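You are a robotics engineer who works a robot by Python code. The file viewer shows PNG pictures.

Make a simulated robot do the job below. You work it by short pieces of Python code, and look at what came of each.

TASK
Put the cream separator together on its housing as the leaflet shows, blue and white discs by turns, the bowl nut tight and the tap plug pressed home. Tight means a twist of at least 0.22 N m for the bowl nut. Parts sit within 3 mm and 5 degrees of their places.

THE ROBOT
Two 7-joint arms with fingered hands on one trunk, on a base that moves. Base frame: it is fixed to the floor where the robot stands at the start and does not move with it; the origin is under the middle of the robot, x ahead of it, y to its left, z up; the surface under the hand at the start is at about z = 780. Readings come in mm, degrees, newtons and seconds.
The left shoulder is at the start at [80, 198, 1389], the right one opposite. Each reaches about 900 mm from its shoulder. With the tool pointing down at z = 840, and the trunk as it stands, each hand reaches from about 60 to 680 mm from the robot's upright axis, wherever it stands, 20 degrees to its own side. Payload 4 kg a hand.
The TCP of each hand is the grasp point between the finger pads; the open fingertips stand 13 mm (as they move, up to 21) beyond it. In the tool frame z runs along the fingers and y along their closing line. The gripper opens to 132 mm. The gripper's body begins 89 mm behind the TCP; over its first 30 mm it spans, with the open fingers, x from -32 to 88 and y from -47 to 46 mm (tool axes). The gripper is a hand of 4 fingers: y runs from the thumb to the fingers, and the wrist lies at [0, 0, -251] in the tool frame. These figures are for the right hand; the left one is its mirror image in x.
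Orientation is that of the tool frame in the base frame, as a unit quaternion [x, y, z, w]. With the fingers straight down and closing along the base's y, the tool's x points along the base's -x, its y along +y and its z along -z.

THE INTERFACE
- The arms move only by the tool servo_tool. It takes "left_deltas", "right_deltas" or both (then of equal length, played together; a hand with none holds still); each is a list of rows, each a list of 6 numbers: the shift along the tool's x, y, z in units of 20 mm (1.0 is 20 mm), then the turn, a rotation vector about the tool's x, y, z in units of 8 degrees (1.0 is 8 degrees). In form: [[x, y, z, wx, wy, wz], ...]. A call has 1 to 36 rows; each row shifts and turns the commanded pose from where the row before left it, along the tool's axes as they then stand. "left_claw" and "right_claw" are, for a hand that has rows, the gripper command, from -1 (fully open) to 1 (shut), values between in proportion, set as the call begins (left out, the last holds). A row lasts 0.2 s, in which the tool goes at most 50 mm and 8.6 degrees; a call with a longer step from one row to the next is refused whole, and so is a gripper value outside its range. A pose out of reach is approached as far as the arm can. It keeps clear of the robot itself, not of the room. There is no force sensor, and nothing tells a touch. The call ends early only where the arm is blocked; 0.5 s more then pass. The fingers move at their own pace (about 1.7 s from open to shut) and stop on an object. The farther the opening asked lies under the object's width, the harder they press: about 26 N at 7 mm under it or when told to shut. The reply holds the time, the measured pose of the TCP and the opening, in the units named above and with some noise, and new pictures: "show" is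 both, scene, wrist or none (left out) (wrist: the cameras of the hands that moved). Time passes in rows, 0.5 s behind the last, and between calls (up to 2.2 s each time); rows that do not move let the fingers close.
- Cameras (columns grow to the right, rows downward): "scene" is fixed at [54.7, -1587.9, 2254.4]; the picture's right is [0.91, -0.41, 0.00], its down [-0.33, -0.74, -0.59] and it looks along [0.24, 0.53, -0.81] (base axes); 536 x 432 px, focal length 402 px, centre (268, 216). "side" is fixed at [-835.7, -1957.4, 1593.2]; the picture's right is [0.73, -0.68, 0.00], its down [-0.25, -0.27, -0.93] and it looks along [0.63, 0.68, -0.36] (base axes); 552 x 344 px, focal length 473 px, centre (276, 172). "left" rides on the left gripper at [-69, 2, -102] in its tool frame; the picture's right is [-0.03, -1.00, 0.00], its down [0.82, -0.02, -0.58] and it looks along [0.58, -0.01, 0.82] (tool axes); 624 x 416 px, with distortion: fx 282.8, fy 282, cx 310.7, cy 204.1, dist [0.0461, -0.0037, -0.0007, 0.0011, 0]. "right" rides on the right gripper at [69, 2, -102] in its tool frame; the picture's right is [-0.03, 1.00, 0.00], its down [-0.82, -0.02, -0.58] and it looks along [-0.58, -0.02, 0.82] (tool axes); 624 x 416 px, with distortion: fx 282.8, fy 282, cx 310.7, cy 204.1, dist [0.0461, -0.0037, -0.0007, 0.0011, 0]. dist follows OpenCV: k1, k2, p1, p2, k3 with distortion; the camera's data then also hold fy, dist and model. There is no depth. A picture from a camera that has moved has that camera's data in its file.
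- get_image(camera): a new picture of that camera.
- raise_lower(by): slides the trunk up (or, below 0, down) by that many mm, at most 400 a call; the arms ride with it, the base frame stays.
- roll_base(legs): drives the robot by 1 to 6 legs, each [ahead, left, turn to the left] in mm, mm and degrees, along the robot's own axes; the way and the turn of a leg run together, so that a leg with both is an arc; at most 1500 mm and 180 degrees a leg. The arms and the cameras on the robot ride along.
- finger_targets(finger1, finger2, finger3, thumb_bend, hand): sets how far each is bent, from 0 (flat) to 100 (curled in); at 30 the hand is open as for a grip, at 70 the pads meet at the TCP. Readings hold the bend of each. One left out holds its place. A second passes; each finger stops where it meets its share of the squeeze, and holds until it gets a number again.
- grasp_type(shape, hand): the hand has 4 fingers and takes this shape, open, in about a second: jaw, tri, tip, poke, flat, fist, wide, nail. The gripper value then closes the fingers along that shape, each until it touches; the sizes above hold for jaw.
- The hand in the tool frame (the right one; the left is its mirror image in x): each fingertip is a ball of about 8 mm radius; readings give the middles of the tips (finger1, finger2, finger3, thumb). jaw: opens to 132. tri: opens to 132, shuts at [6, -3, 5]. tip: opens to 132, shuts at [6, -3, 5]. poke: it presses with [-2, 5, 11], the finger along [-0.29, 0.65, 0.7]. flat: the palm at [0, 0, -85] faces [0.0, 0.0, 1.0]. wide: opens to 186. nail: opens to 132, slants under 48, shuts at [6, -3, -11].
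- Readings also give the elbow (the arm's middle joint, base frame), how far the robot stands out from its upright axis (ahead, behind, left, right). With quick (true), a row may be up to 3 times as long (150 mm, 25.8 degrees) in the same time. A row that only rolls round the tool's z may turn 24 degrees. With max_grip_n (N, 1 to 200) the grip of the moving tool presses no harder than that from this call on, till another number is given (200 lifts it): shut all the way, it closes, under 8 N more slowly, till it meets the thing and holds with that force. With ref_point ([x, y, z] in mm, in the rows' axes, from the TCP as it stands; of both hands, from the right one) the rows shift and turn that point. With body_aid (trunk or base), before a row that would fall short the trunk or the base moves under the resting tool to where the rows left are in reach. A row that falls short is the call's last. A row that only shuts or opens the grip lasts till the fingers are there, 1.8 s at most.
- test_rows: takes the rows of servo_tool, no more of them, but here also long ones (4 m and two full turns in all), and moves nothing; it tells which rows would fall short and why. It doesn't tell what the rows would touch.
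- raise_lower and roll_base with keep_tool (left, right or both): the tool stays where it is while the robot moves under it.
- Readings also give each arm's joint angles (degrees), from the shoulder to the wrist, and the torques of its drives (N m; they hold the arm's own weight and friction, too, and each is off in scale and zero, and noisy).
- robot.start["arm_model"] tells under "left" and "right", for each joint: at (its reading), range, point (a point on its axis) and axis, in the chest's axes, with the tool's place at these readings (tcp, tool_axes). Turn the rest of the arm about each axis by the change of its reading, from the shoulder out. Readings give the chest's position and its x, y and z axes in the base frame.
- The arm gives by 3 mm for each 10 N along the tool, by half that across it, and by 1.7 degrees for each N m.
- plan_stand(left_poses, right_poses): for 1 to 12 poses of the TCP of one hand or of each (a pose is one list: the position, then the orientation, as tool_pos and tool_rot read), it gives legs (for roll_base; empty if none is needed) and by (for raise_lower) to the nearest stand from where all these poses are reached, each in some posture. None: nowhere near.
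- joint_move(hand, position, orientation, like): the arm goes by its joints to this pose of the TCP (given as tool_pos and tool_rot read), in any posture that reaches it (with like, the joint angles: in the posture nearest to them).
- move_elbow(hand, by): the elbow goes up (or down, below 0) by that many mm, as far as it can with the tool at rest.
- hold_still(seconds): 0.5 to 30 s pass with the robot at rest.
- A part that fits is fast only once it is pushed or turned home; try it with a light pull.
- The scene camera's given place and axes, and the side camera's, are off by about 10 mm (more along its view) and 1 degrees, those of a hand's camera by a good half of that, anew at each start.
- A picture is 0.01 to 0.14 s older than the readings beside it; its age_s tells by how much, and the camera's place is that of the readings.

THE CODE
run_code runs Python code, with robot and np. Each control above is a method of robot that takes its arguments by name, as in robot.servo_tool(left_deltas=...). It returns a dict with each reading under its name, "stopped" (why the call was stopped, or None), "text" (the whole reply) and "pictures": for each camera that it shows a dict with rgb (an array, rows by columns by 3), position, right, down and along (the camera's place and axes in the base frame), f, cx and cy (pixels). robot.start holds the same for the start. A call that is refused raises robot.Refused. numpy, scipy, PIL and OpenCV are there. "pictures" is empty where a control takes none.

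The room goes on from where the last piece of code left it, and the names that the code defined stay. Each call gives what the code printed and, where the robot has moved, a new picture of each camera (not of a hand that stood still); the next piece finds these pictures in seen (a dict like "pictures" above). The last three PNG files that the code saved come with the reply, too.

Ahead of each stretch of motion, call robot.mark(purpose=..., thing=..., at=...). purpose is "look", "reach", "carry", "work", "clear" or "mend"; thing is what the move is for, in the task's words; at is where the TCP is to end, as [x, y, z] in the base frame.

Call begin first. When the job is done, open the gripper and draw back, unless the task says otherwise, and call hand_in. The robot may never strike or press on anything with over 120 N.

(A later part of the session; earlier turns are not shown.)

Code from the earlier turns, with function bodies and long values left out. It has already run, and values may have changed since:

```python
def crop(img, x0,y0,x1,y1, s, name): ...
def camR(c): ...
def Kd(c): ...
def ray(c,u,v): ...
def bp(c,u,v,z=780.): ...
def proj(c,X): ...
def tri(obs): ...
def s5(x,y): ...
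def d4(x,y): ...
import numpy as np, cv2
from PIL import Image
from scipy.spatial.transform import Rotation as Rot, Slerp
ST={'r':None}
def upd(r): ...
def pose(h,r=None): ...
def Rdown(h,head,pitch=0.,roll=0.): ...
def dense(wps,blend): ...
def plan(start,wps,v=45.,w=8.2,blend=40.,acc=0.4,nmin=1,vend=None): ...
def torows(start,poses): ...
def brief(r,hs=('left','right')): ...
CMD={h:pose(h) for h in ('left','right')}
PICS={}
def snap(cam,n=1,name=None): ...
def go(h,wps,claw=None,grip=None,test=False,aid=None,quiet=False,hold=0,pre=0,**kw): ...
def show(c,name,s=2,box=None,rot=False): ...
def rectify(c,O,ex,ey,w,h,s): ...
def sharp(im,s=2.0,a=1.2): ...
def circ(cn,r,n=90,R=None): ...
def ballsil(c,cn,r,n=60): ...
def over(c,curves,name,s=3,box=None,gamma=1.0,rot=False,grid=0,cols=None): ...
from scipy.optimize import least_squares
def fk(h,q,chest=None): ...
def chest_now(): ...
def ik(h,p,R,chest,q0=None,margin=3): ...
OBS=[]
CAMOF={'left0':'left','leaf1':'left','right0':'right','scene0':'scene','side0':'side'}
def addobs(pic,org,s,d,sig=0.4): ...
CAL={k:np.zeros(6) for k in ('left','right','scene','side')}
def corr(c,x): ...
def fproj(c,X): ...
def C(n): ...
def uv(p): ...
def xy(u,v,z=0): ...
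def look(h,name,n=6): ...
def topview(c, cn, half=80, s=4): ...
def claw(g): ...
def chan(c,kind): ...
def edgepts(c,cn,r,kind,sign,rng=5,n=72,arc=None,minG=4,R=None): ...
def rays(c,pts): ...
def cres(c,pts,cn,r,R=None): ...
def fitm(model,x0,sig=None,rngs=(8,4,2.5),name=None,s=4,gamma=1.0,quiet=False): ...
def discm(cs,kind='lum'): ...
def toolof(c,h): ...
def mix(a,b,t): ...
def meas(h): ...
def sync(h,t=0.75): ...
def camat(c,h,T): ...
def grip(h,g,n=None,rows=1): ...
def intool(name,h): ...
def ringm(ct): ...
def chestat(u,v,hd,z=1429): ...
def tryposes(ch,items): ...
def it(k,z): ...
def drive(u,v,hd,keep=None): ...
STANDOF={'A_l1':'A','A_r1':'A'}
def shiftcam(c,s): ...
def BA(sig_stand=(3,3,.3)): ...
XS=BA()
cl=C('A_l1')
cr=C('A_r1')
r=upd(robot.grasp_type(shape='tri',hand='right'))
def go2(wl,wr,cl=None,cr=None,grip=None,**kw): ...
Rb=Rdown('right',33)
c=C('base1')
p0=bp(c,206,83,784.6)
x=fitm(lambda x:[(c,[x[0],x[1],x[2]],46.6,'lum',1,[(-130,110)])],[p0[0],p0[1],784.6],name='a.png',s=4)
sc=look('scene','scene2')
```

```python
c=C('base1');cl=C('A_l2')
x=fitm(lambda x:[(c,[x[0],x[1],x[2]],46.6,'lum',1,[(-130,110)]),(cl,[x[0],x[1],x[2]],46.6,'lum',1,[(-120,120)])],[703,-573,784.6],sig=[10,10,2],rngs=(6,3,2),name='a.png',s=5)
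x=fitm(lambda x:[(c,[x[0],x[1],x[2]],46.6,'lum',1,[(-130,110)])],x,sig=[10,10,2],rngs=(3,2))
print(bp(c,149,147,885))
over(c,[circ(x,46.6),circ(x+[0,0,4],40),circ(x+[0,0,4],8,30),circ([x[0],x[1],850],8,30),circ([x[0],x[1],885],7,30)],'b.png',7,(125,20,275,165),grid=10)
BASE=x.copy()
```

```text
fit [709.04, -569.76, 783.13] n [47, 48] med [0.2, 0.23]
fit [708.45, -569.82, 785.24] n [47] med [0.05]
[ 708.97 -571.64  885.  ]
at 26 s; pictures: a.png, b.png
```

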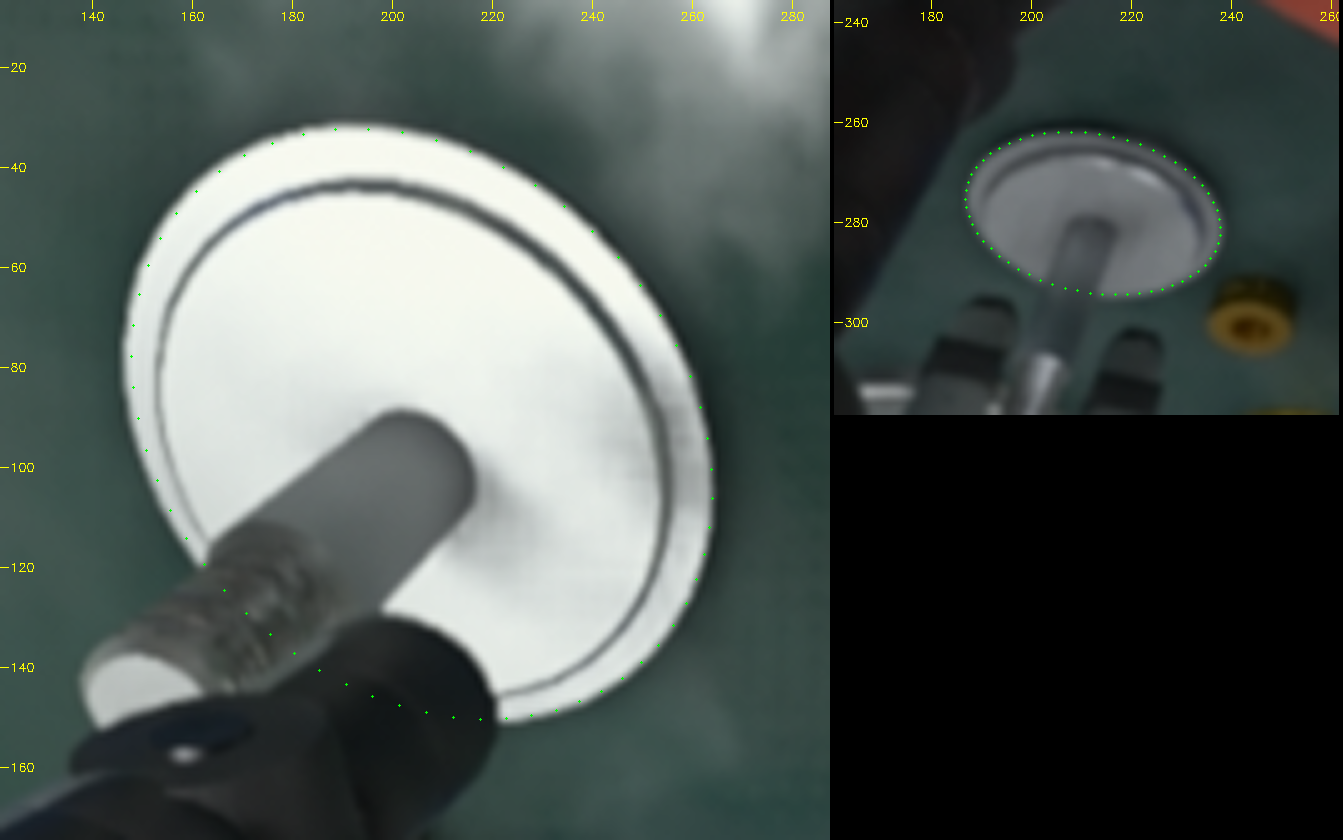

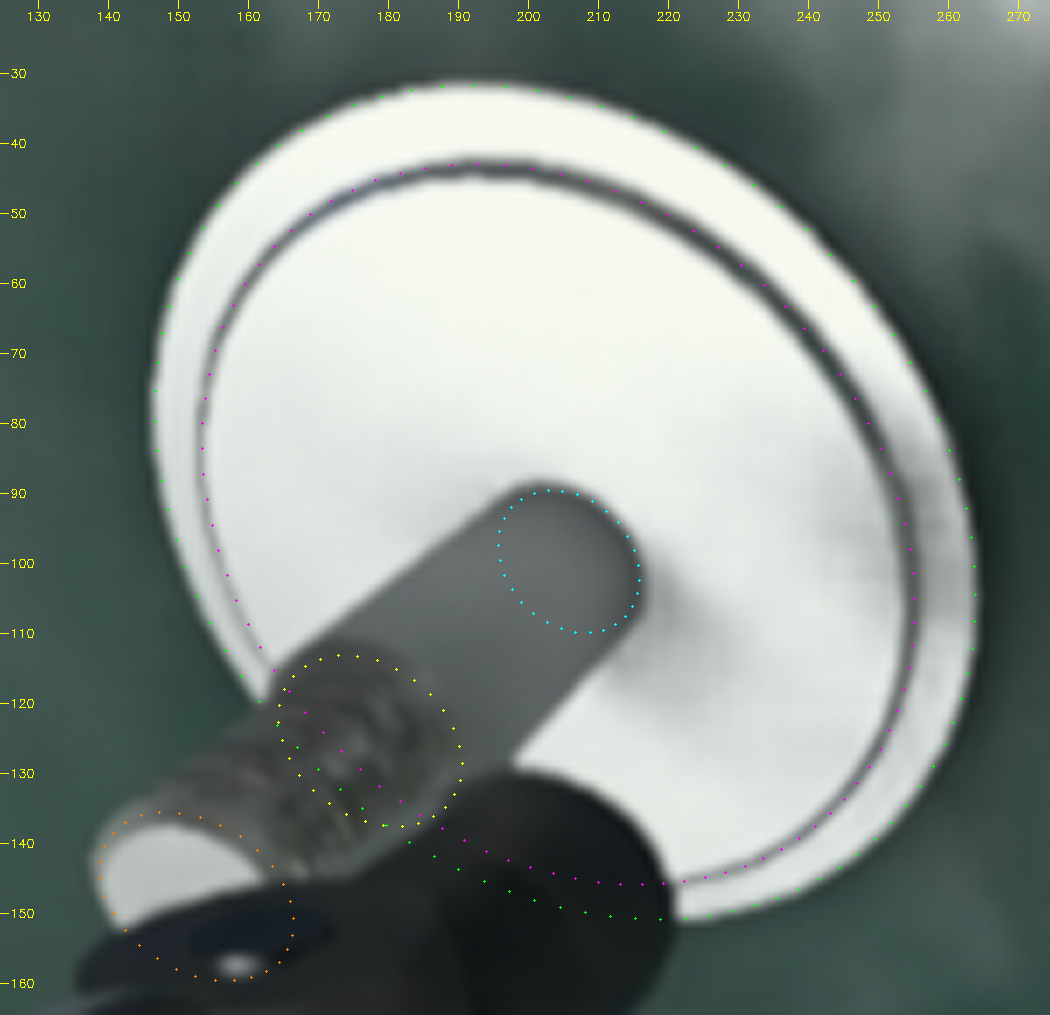

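```python
sync('right',.8)
B=np.array([708.6,-569.8,0])
tp=B-Rb.apply([18,0,0])
robot.mark(purpose='reach',thing='bowl base',at=[tp[0],tp[1],845])
go('right',[(tp+[0,0,920],Rb),(tp+[0,0,845],Rb)],claw=claw(44),blend=18,v=35)
print(ST['r']['right_fingertips'],sync('right',.6))
c=look('right','base2');ct=intool('base2','right')
x=fitm(lambda x:[(ct,x,46.6,'lum',1,[(-100,100)])],[18,0,-60],sig=[10,10,3],rngs=(8,4,2))
over(ct,[circ(x,46.6),circ([x[0],x[1],-5],8.5,30),circ([x[0],x[1],x[2]+100],7,30)]+[ballsil(ct,np.array(t)*[1,-1,-1],8) for t in ST['r']['right_fingertips']],'a.png',3,(150,0,470,330),0.7,grid=20)
```

```text
rows 7 err [ 2.5 -1.2  0.7] [-0.19 -0.17 -0.12]
t 27.8 stopped None base [211.5, -578.9, 18.5]
 right pos [ 726.2 -561.2  845.7] z-axis [0.003, -0.003, -1.0] gap 45.3 bend [57.0, 57.0, 57.0, 56.0] J [-7.2, 1.6, 25.6, 62.8, 144.5, 109.4, 47.6]
   tq [-0.23, 10.32, 9.2, 7.5, 0.06, -0.13, -0.01]
[[18.3, 29.6, 4.7], [-17.3, 30.8, 4.6], [-19.0, -29.6, 5.1], [17.6, -30.6, 5.6]] (array([ 2.68, -0.97, -0.58]), array([-0.21, -0.12, -0.1 ]))
fit [19.36, -2.35, -57.24] n [32] med [0.08]
at 28 s; pictures: scene, right, side, a.png
```

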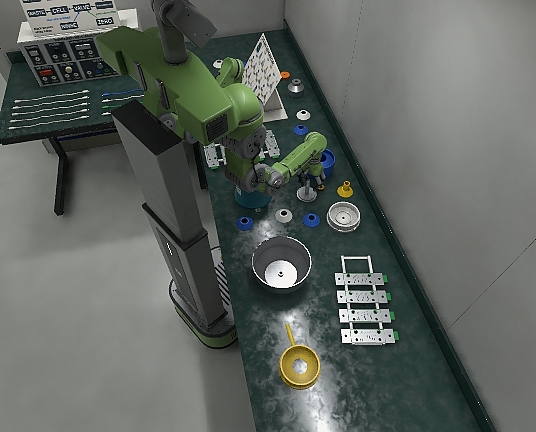

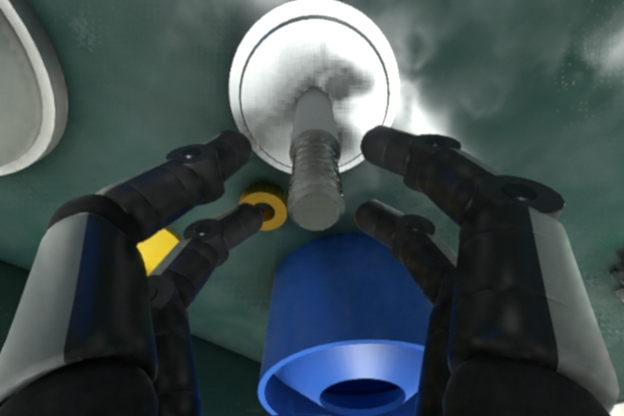

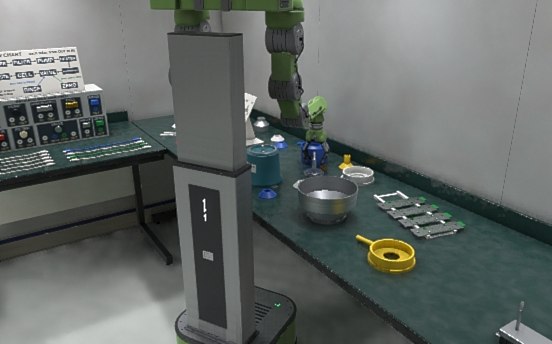

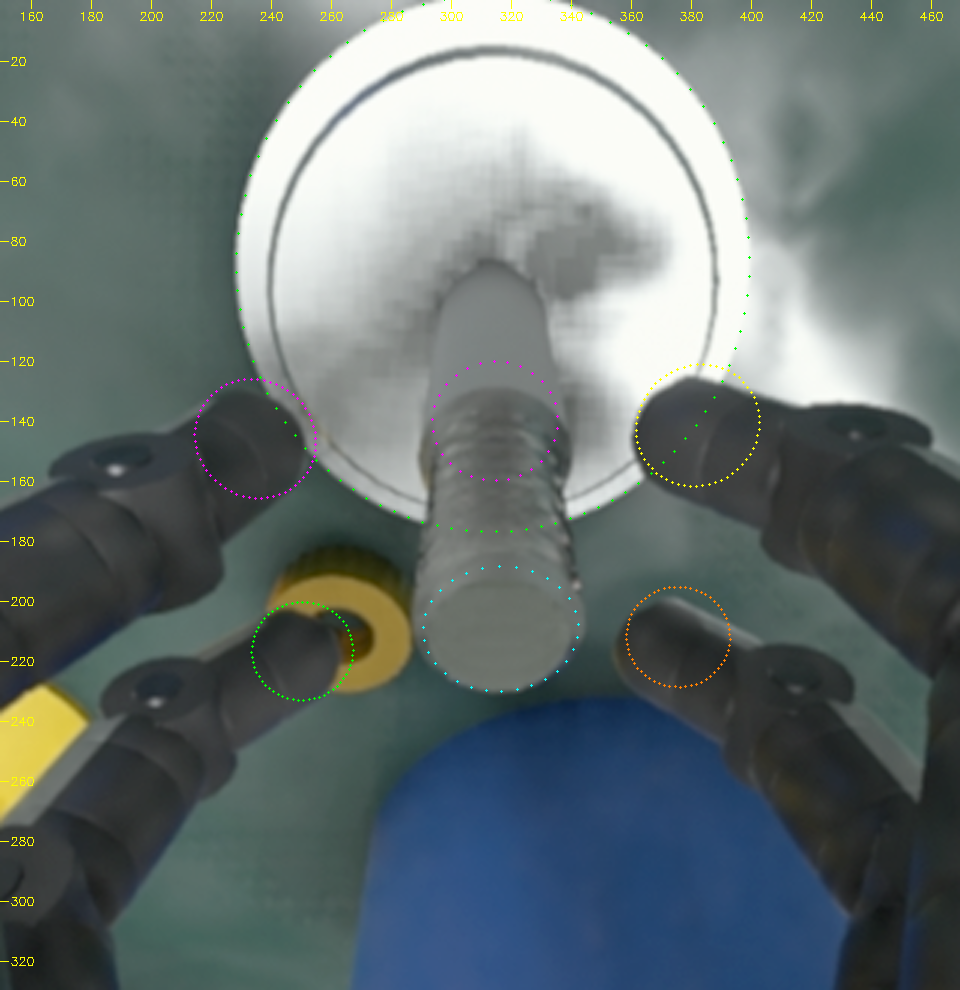

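```python
grip('right',0,30)
sync('right',.5)
robot.mark(purpose='carry',thing='bowl base',at=[497,-454,990])
p=CMD['right'][0]
go('right',[(p+[-10,5,90],Rb)],v=25)
print(ST['r']['right_fingertips'],sync('right',.5))
c=look('right','base3');ct=intool('base3','right')
x=fitm(lambda x:[(ct,x,46.6,'lum',1,[(-130,130)])],[19,-2,-57],sig=[10,10,3],rngs=(8,4,2))
over(ct,[circ(x,46.6),circ([x[0],x[1],-5],8.5,30),circ([x[0],x[1],x[2]+100],7,30)]+[ballsil(ct,np.array(t)*[1,-1,-1],8) for t in ST['r']['right_fingertips']],'a.png',3,(150,0,470,330),0.7,grid=20)
```

```text
t 29.7 stopped None base [211.5, -578.9, 18.5]
 right pos [ 726.1 -561.2  846. ] z-axis [0.003, -0.003, -1.0] gap 9.9 bend [63.0, 70.0, 70.0, 66.0] J [-7.2, 1.6, 25.7, 62.9, 144.5, 109.4, 47.6]
   tq [-0.65, 10.61, 8.78, 6.97, 0.05, -0.17, 0.06]
   tips [[18.3, 20.6, 4.9], [-18.2, 7.7, 4.7], [-17.7, -8.8, 5.0], [18.2, -14.6, 4.6]]
rows 6 err [0.29 1.07 0.33] [0.22 0.07 0.35]
t 31.4 stopped None base [211.5, -578.9, 18.5]
 right pos [ 716.1 -554.7  935. ] z-axis [-0.001, 0.004, -1.0] gap 0.0 bend [70.0, 71.0, 71.0, 70.0] J [-8.3, -5.8, 39.8, 70.2, 132.5, 131.0, 35.8]
   tq [-0.33, 10.48, 9.4, 6.77, -0.05, 0.04, -0.09]
[[18.1, 7.5, 5.2], [-18.1, 5.9, 6.1], [-18.3, -5.2, 6.2], [17.7, -4.3, 5.0]] (array([-0.15,  0.8 , -0.76]), array([0.19, 0.11, 0.38]))
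fit [19.53, -1.31, -57.47] n [14] med [1.34]
at 31 s; pictures: scene, right, side, a.png
```

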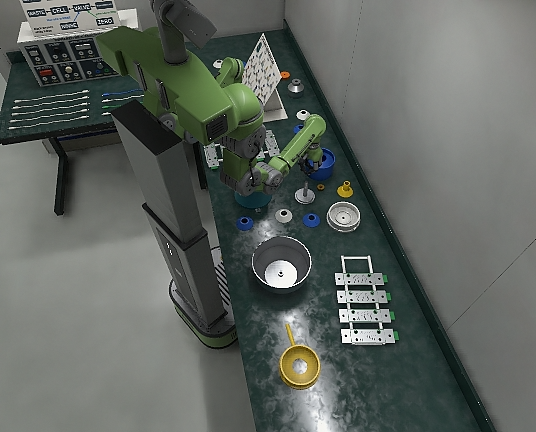

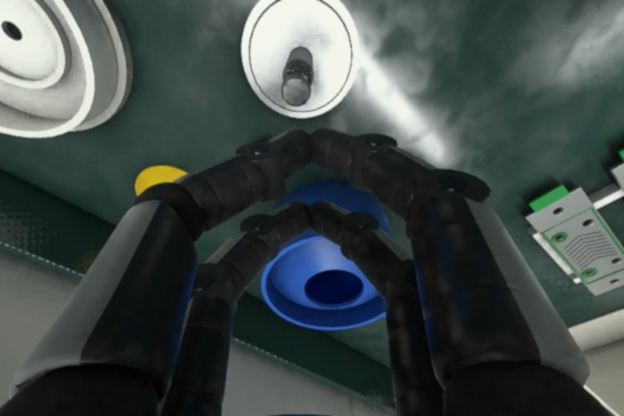

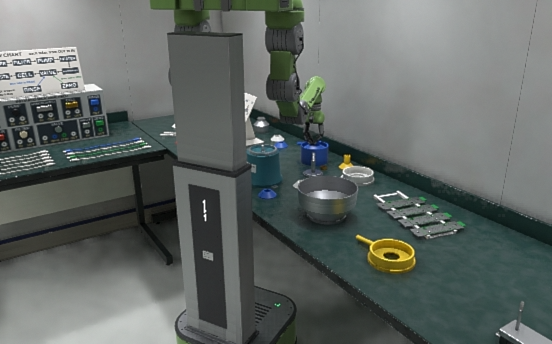

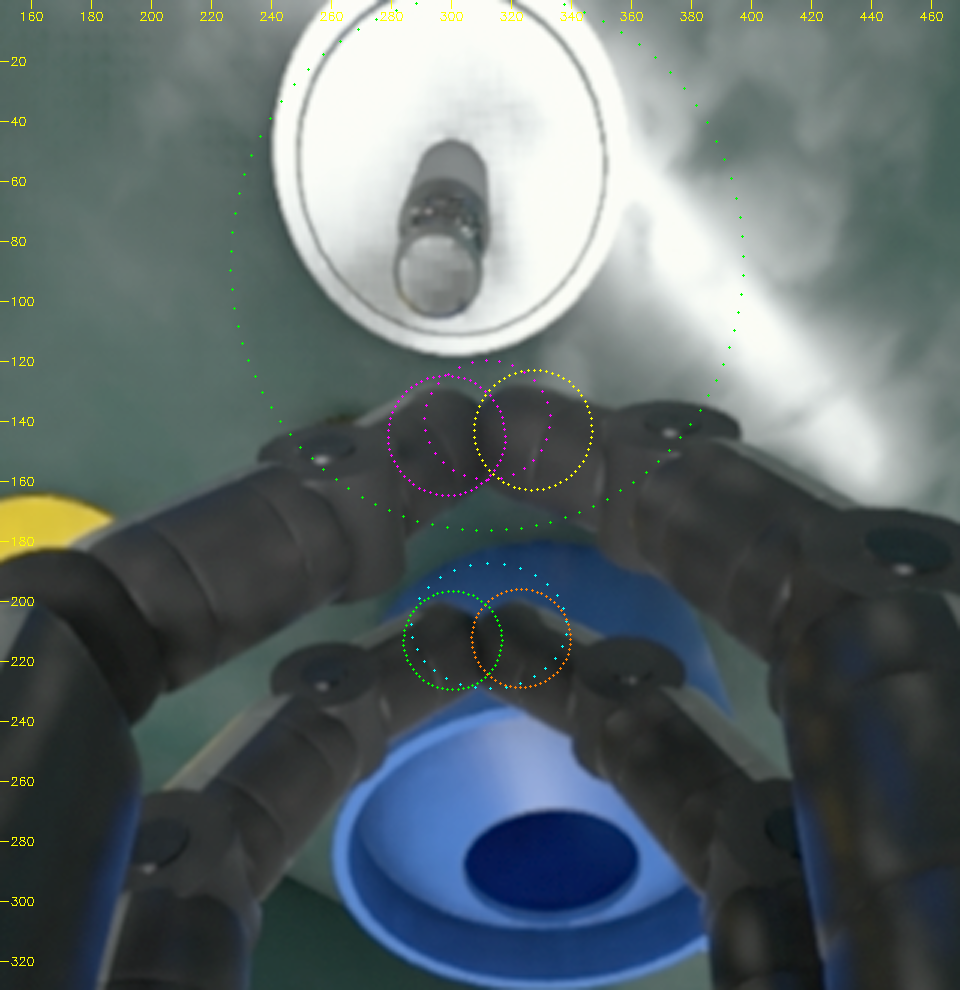

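```python
c=C('base3')
p0=bp(c,300,57,789);print(p0,bp(c,295.5,91.5,885))
x=fitm(lambda x:[(c,x,46.6,'lum',1,[(40,320)])],[p0[0],p0[1],785],sig=[10,10,2],rngs=(6,3,2),name='a.png')
print('shift in tool axes',Rb.inv().apply(x-BASE))
c2=C('base2')
x2=fitm(lambda x:[(c2,x,46.6,'lum',1,[(-100,100)])],BASE,sig=[10,10,2],rngs=(6,3,2))
print(ST['r']['text'])
```

```text
[ 693.51 -577.8   789.  ] [ 695.21 -576.38  885.  ]
fit [695.0, -576.77, 784.77] n [51] med [0.08]
shift in tool axes [15.07  1.5   0.47]
fit [709.11, -569.53, 785.95] n [33] med [0.09]
t: 31.4
left_tool_pos: [515.4, -209.9, 1030.2]
left_tool_rot: [0.948, -0.317, 0.002, 0.0]
left_finger_gap: 79.7
left_shape: jaw
left_bend: [46.0, 47.0, 46.0, 46.0]
left_fingertips: [[-18.0, 47.6, 4.4], [17.9, 47.6, 5.0], [17.4, -46.9, 5.2], [-18.2, -49.3, 4.5]]
left_joint angles: [9.5, -28.9, 64.1, 83.2, 105.1, 164.9, -50.0]
left_joint torques: [-0.65, 4.67, 9.94, 6.48, 0.25, 0.1, 0.01]
left_elbow: [260.0, -344.4, 1170.6]
right_tool_pos: [716.1, -554.7, 935.0]
right_tool_rot: [-0.287, 0.958, 0.002, 0.0]
right_finger_gap: 0.0
right_shape: tri
right_bend: [70.0, 71.0, 71.0, 70.0]
right_fingertips: [[18.1, 7.5, 5.2], [-18.1, 5.9, 6.1], [-18.3, -5.2, 6.2], [17.7, -4.3, 5.0]]
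right_joint angles: [-8.3, -5.8, 39.8, 70.2, 132.5, 131.0, 35.8]
right_joint torques: [-0.33, 10.48, 9.4, 6.77, -0.05, 0.04, -0.09]
right_elbow: [441.0, -694.0, 1146.8]
right joints allow a turn about the tool's z of: [140.0, -220.0]
trunk travel left (down, up): [-843.0, -3.0]
robot x, y, heading: [211.5, -578.9, 18.5]
stands out: [549.0, 275.0, 335.0, 275.0]
chest position: [209.9, -579.8, 1433.9]
chest axes: [[0.948, 0.3183, -0.0017], [-0.3183, 0.948, -0.0003], [0.0015, 0.0008, 1.0]]
at 31 s; pictures: a.png
```

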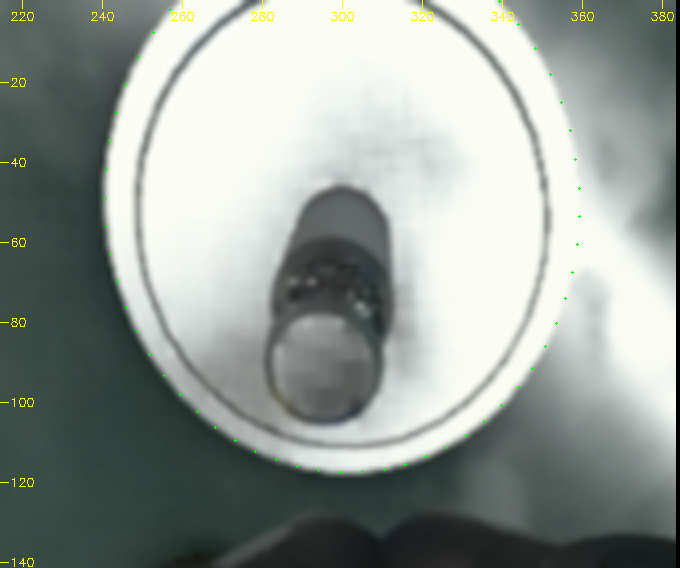

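```python
B=np.array([695.0,-576.7,0]);tp=B-Rb.apply([18,0,0])
robot.mark(purpose='mend',thing='bowl base',at=[tp[0],tp[1],843])
go('right',[(tp+[0,0,915],Rb,9),(tp+[0,0,843],Rb,22)],claw=claw(44),blend=12,v=22,hold=1)
print(ST['r']['right_fingertips'],sync('right',.6))
c=look('right','base4');ct=intool('base4','right')
x=fitm(lambda x:[(ct,x,46.6,'lum',1,[(-100,100)])],[18,0,-58],sig=[10,10,1],rngs=(8,4,2))
over(ct,[circ(x,46.6),circ([x[0],x[1],-5],8.5,30),circ([x[0],x[1],x[2]+100],7,30)]+[ballsil(ct,np.array(t)*[1,-1,-1],8) for t in ST['r']['right_fingertips']],'a.png',3,(150,0,470,330),0.7,grid=20)
```

```text
rows 9 err [-0.4  0.8  0.6] [-0.11 -0.03 -0.01]
t 33.4 stopped None base [211.5, -578.9, 18.5]
 right pos [ 709.7 -566.1  843.6] z-axis [0.001, -0.002, -1.0] gap 43.6 bend [57.0, 57.0, 57.0, 57.0] J [-7.4, -1.9, 26.2, 66.5, 144.1, 110.6, 47.1]
   tq [-0.08, 9.62, 8.98, 7.27, 0.03, -0.11, -0.07]
[[17.6, 29.9, 5.7], [-18.0, 29.7, 4.6], [-17.9, -30.1, 5.0], [17.8, -29.4, 4.8]] (array([-0.54,  0.62, -0.07]), array([-0.1 , -0.03, -0.02]))
fit [17.25, 0.44, -56.39] n [35] med [0.08]
at 33 s; pictures: scene, right, side, a.png
```

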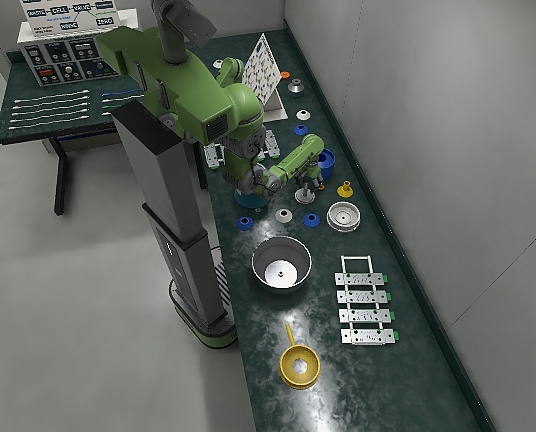

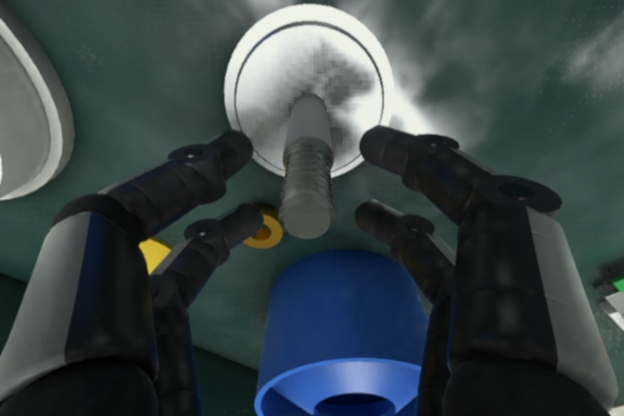

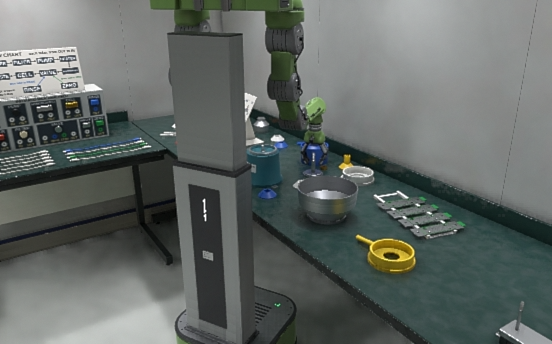

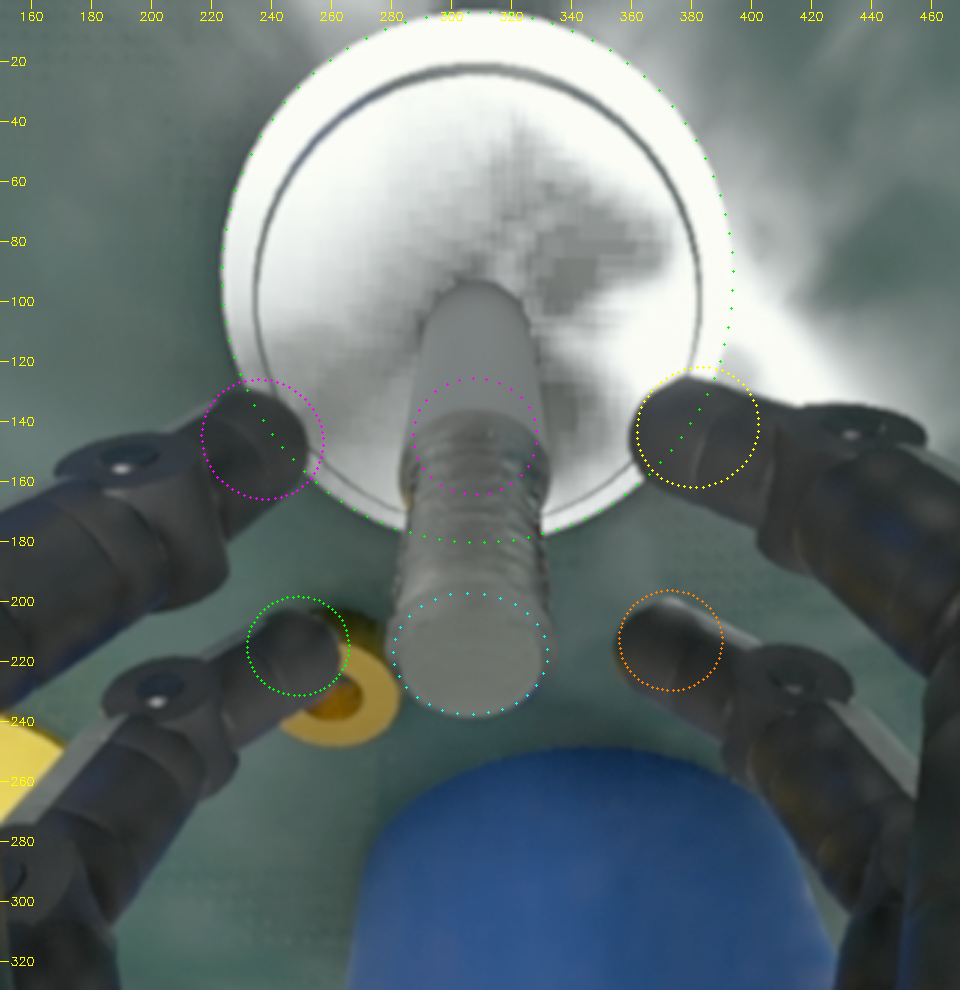

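```python
grip('right',0,200,rows=6)
c=look('right','base5');ct=intool('base5','right')
x=fitm(lambda x:[(ct,x,46.6,'lum',1,[(-100,100)])],[17,0,-57],sig=[10,10,1],rngs=(8,4,2))
over(ct,[circ(x,46.6),circ([x[0],x[1],-5],8.5,30),circ([x[0],x[1],x[2]+100],7,30)]+[ballsil(ct,np.array(t)*[1,-1,-1],8) for t in ST['r']['right_fingertips']],'a.png',3,(150,0,470,330),0.7,grid=20)
```

```text
t 36.9 stopped None base [211.5, -578.9, 18.5]
 right pos [ 710.1 -564.4  843.3] z-axis [0.002, 0.001, -1.0] gap 7.7 bend [66.0, 71.0, 72.0, 67.0] J [-7.5, -2.0, 26.3, 66.7, 144.1, 110.5, 47.2]
   tq [-0.2, 10.67, 10.01, 8.15, -0.12, 0.05, -0.12]
   tips [[17.4, 15.4, 4.8], [-17.5, 5.8, 3.7], [-17.4, -3.3, 5.2], [18.0, -12.3, 3.8]]
fit [17.23, -0.2, -55.9] n [35] med [0.08]
at 37 s; pictures: scene, right, side, a.png
```

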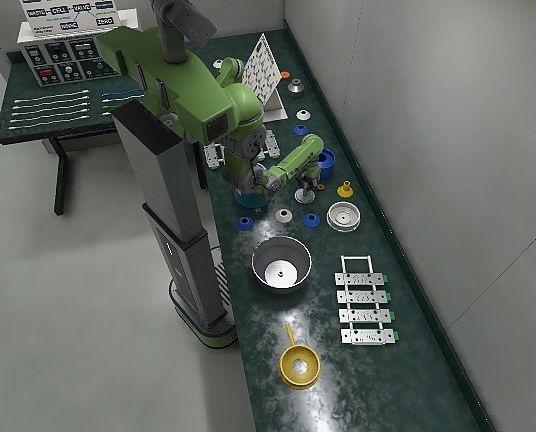

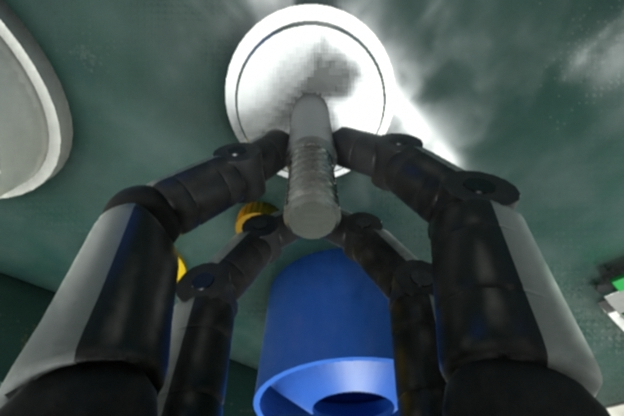

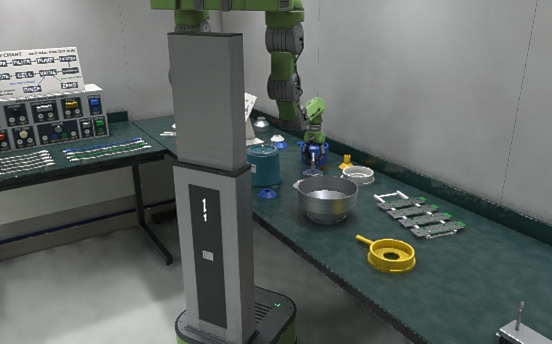

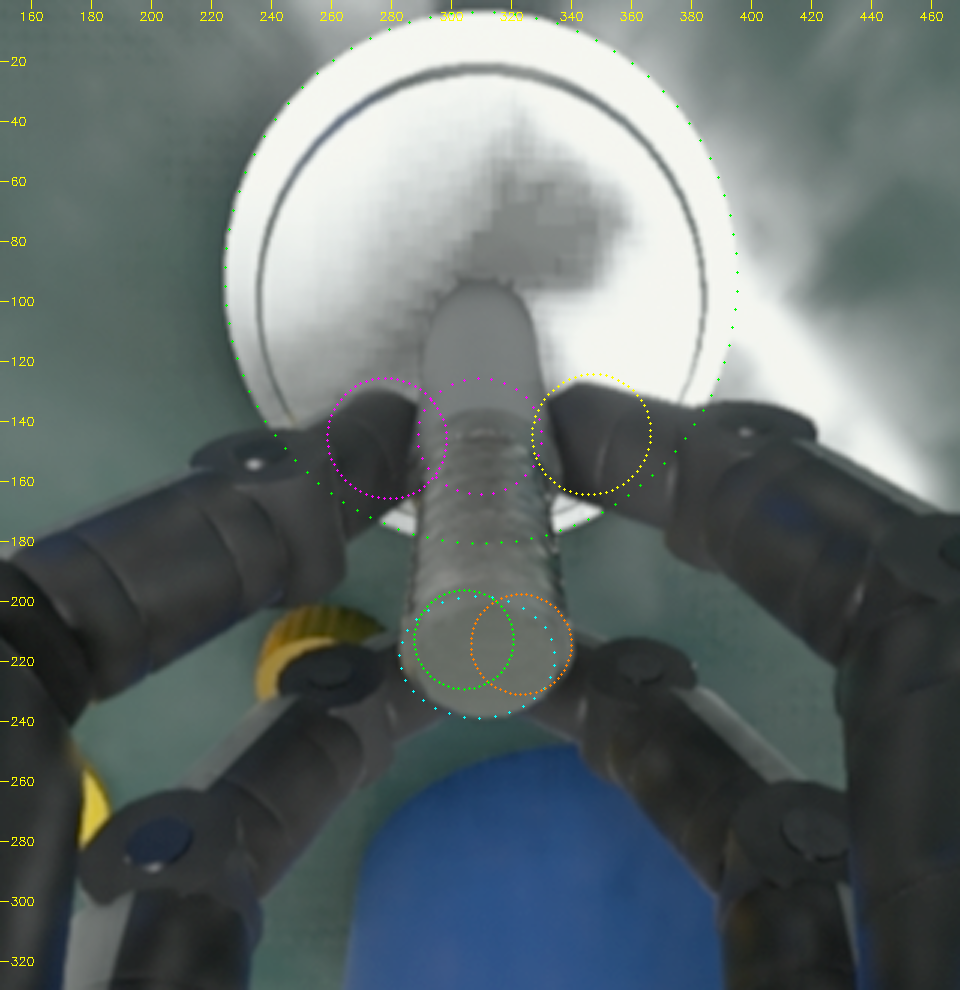

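```python
sync('right',.5)
robot.mark(purpose='carry',thing='bowl base',at=[497,-454,990])
p=CMD['right'][0]
go('right',[(p+[0,0,35],Rb)],v=10)
print(ST['r']['right_fingertips'],sync('right',.5))
c=look('right','base6');ct=intool('base6','right')
x=fitm(lambda x:[(ct,x,46.6,'lum',1,[(-100,100)])],[17,0,-56],sig=[10,10,3],rngs=(8,4,2))
over(ct,[circ(x,46.6),circ([x[0],x[1],-5],8.5,30),circ([x[0],x[1],x[2]+100],7,30)],'a.png',3,(150,0,470,330),0.7,grid=20)
```

```text
rows 6 err [ 0.12  0.51 -1.1 ] [ 0.03 -0.11 -0.01]
t 39.1 stopped None base [211.5, -578.9, 18.5]
 right pos [ 709.9 -565.3  876.8] z-axis [0.002, 0.001, -1.0] gap 7.7 bend [66.0, 71.0, 72.0, 67.0] J [-7.4, -4.7, 31.3, 69.9, 139.8, 118.7, 42.7]
   tq [-0.21, 10.69, 10.02, 8.21, 0.04, -0.13, 0.0]
[[17.4, 15.4, 4.8], [-17.5, 5.8, 3.7], [-17.4, -3.3, 5.2], [18.0, -12.3, 3.8]] (array([ 0.39, -0.53, -1.55]), array([-0.01, -0.17,  0.01]))
fit [17.13, -0.17, -56.01] n [35] med [0.09]
at 39 s; pictures: scene, right, side, a.png
```

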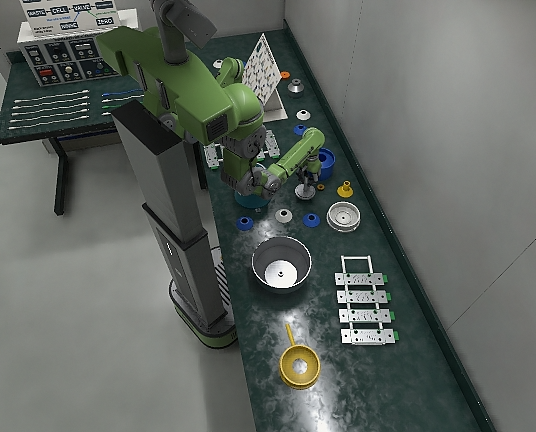

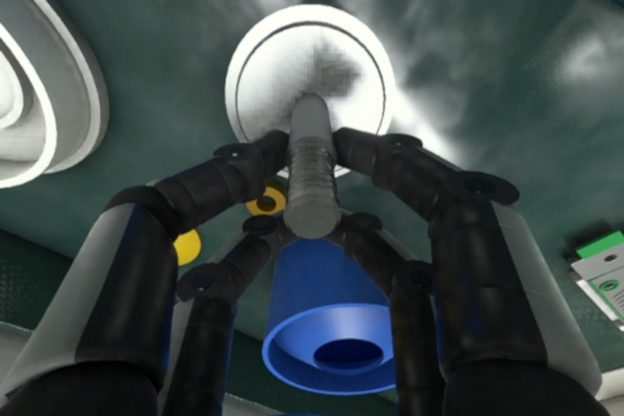

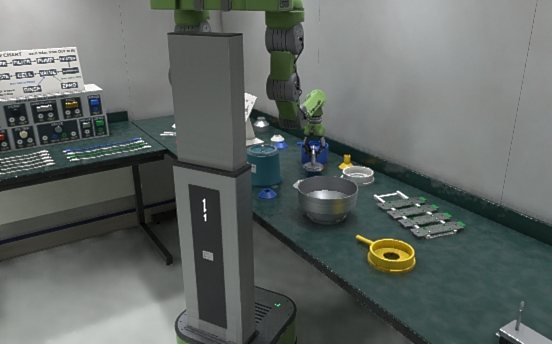

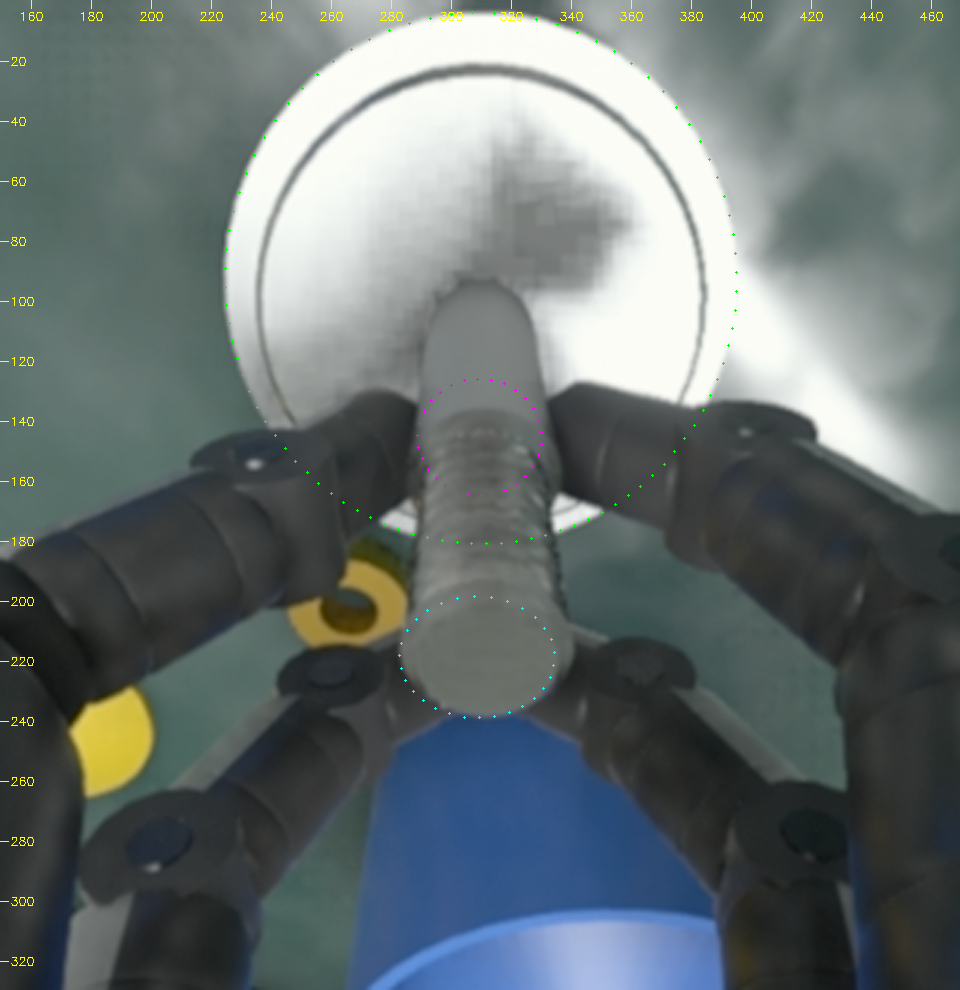

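```python
H=np.array([482.2,-464.2,0]);Rh=Rdown('right',75)
off=np.array([17.1,0.2,0])
d=np.array([np.cos(np.radians(155)),np.sin(np.radians(155)),0])
pv=H-d*72-Rh.apply(off)+[0,0,1024]
p=CMD['right'][0]
w=[(p+[-25,10,120],Rdown('right',45)),(pv,Rh)]
go('right',w,test=True)
go('right',w,v=32,blend=60,hold=1)
print(sync('right',.6))
c=look('right','h1');ct=intool('h1','right')
x=fitm(lambda x:[(ct,x,46.6,'lum',1,[(-100,100)])],[17,0,-56],sig=[10,10,3],rngs=(4,2))
over(c,[[H+[0,0,946]],circ(H+[0,0,930],60)],'a.png',4,(200,0,560,260),0.8,grid=20)
```

```text
9 rows: every row is in reach
right fingertips at the last pose, as now bent (base frame): [[531.0, -491.0, 1022.0], [550.0, -459.0, 1022.0], [559.0, -462.0, 1021.0], [558.0, -499.0, 1022.0]]
rows 12 err [-0.97  0.46  0.4 ] [0.18 0.14 0.05]
t 41.8 stopped None base [211.5, -578.9, 18.5]
 right pos [ 551.1 -477.7 1024.4] z-axis [-0.002, 0.003, -1.0] gap 8.0 bend [66.0, 71.0, 72.0, 67.0] J [-33.7, -34.7, 73.7, 74.7, 118.3, 150.2, 5.4]
   tq [-0.78, 7.2, 10.86, 8.15, 0.04, -0.12, 0.0]
(array([-1.26,  0.06, -0.17]), array([ 0.15,  0.17, -0.01]))
fit [16.82, -0.19, -56.07] n [30] med [0.11]
at 42 s; pictures: scene, right, side, a.png
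```

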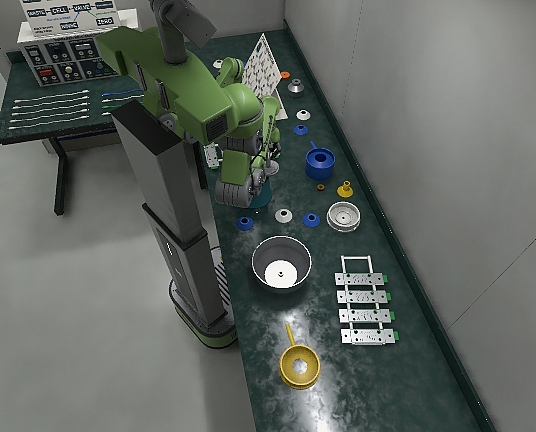

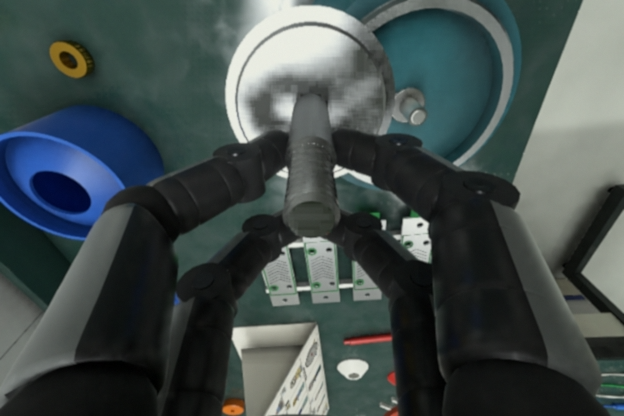

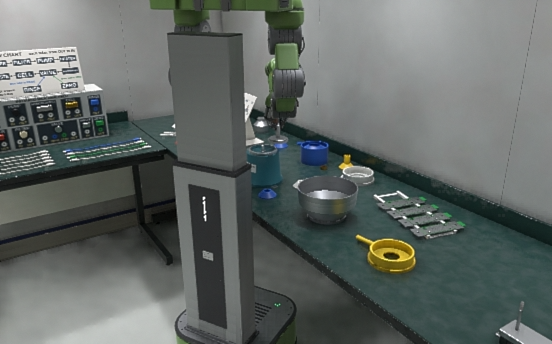

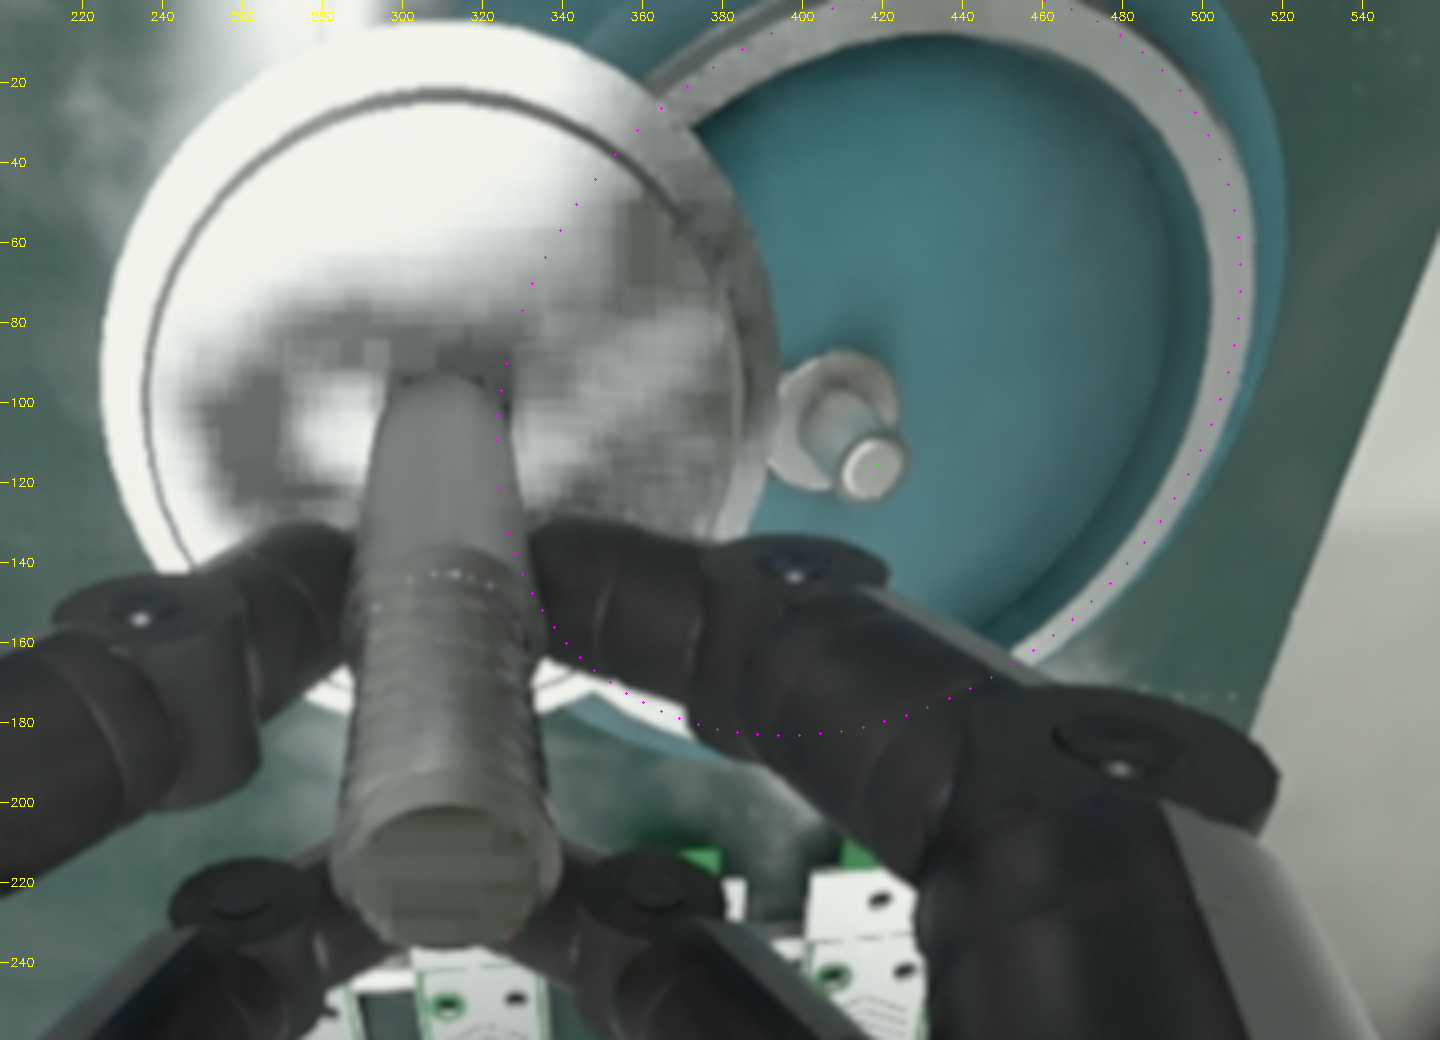

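```python
ch=C('h1');r1=C('right1')
a=over(r1,[[H+[0,0,946]],circ(H+[0,0,930],57)],None,6,(0,110,110,260),0.8,grid=10)
b=over(C('A_l2'),[[H+[0,0,946]],circ(H+[0,0,930],57)],None,6,(0,140,160,290),0.7,grid=10)
Image.fromarray(np.hstack([a,b])).save('a.png')
over(ch,[],'b.png',14,(380,75,445,135),0.8,grid=5)
```

```text
at 42 s; pictures: a.png, b.png
```

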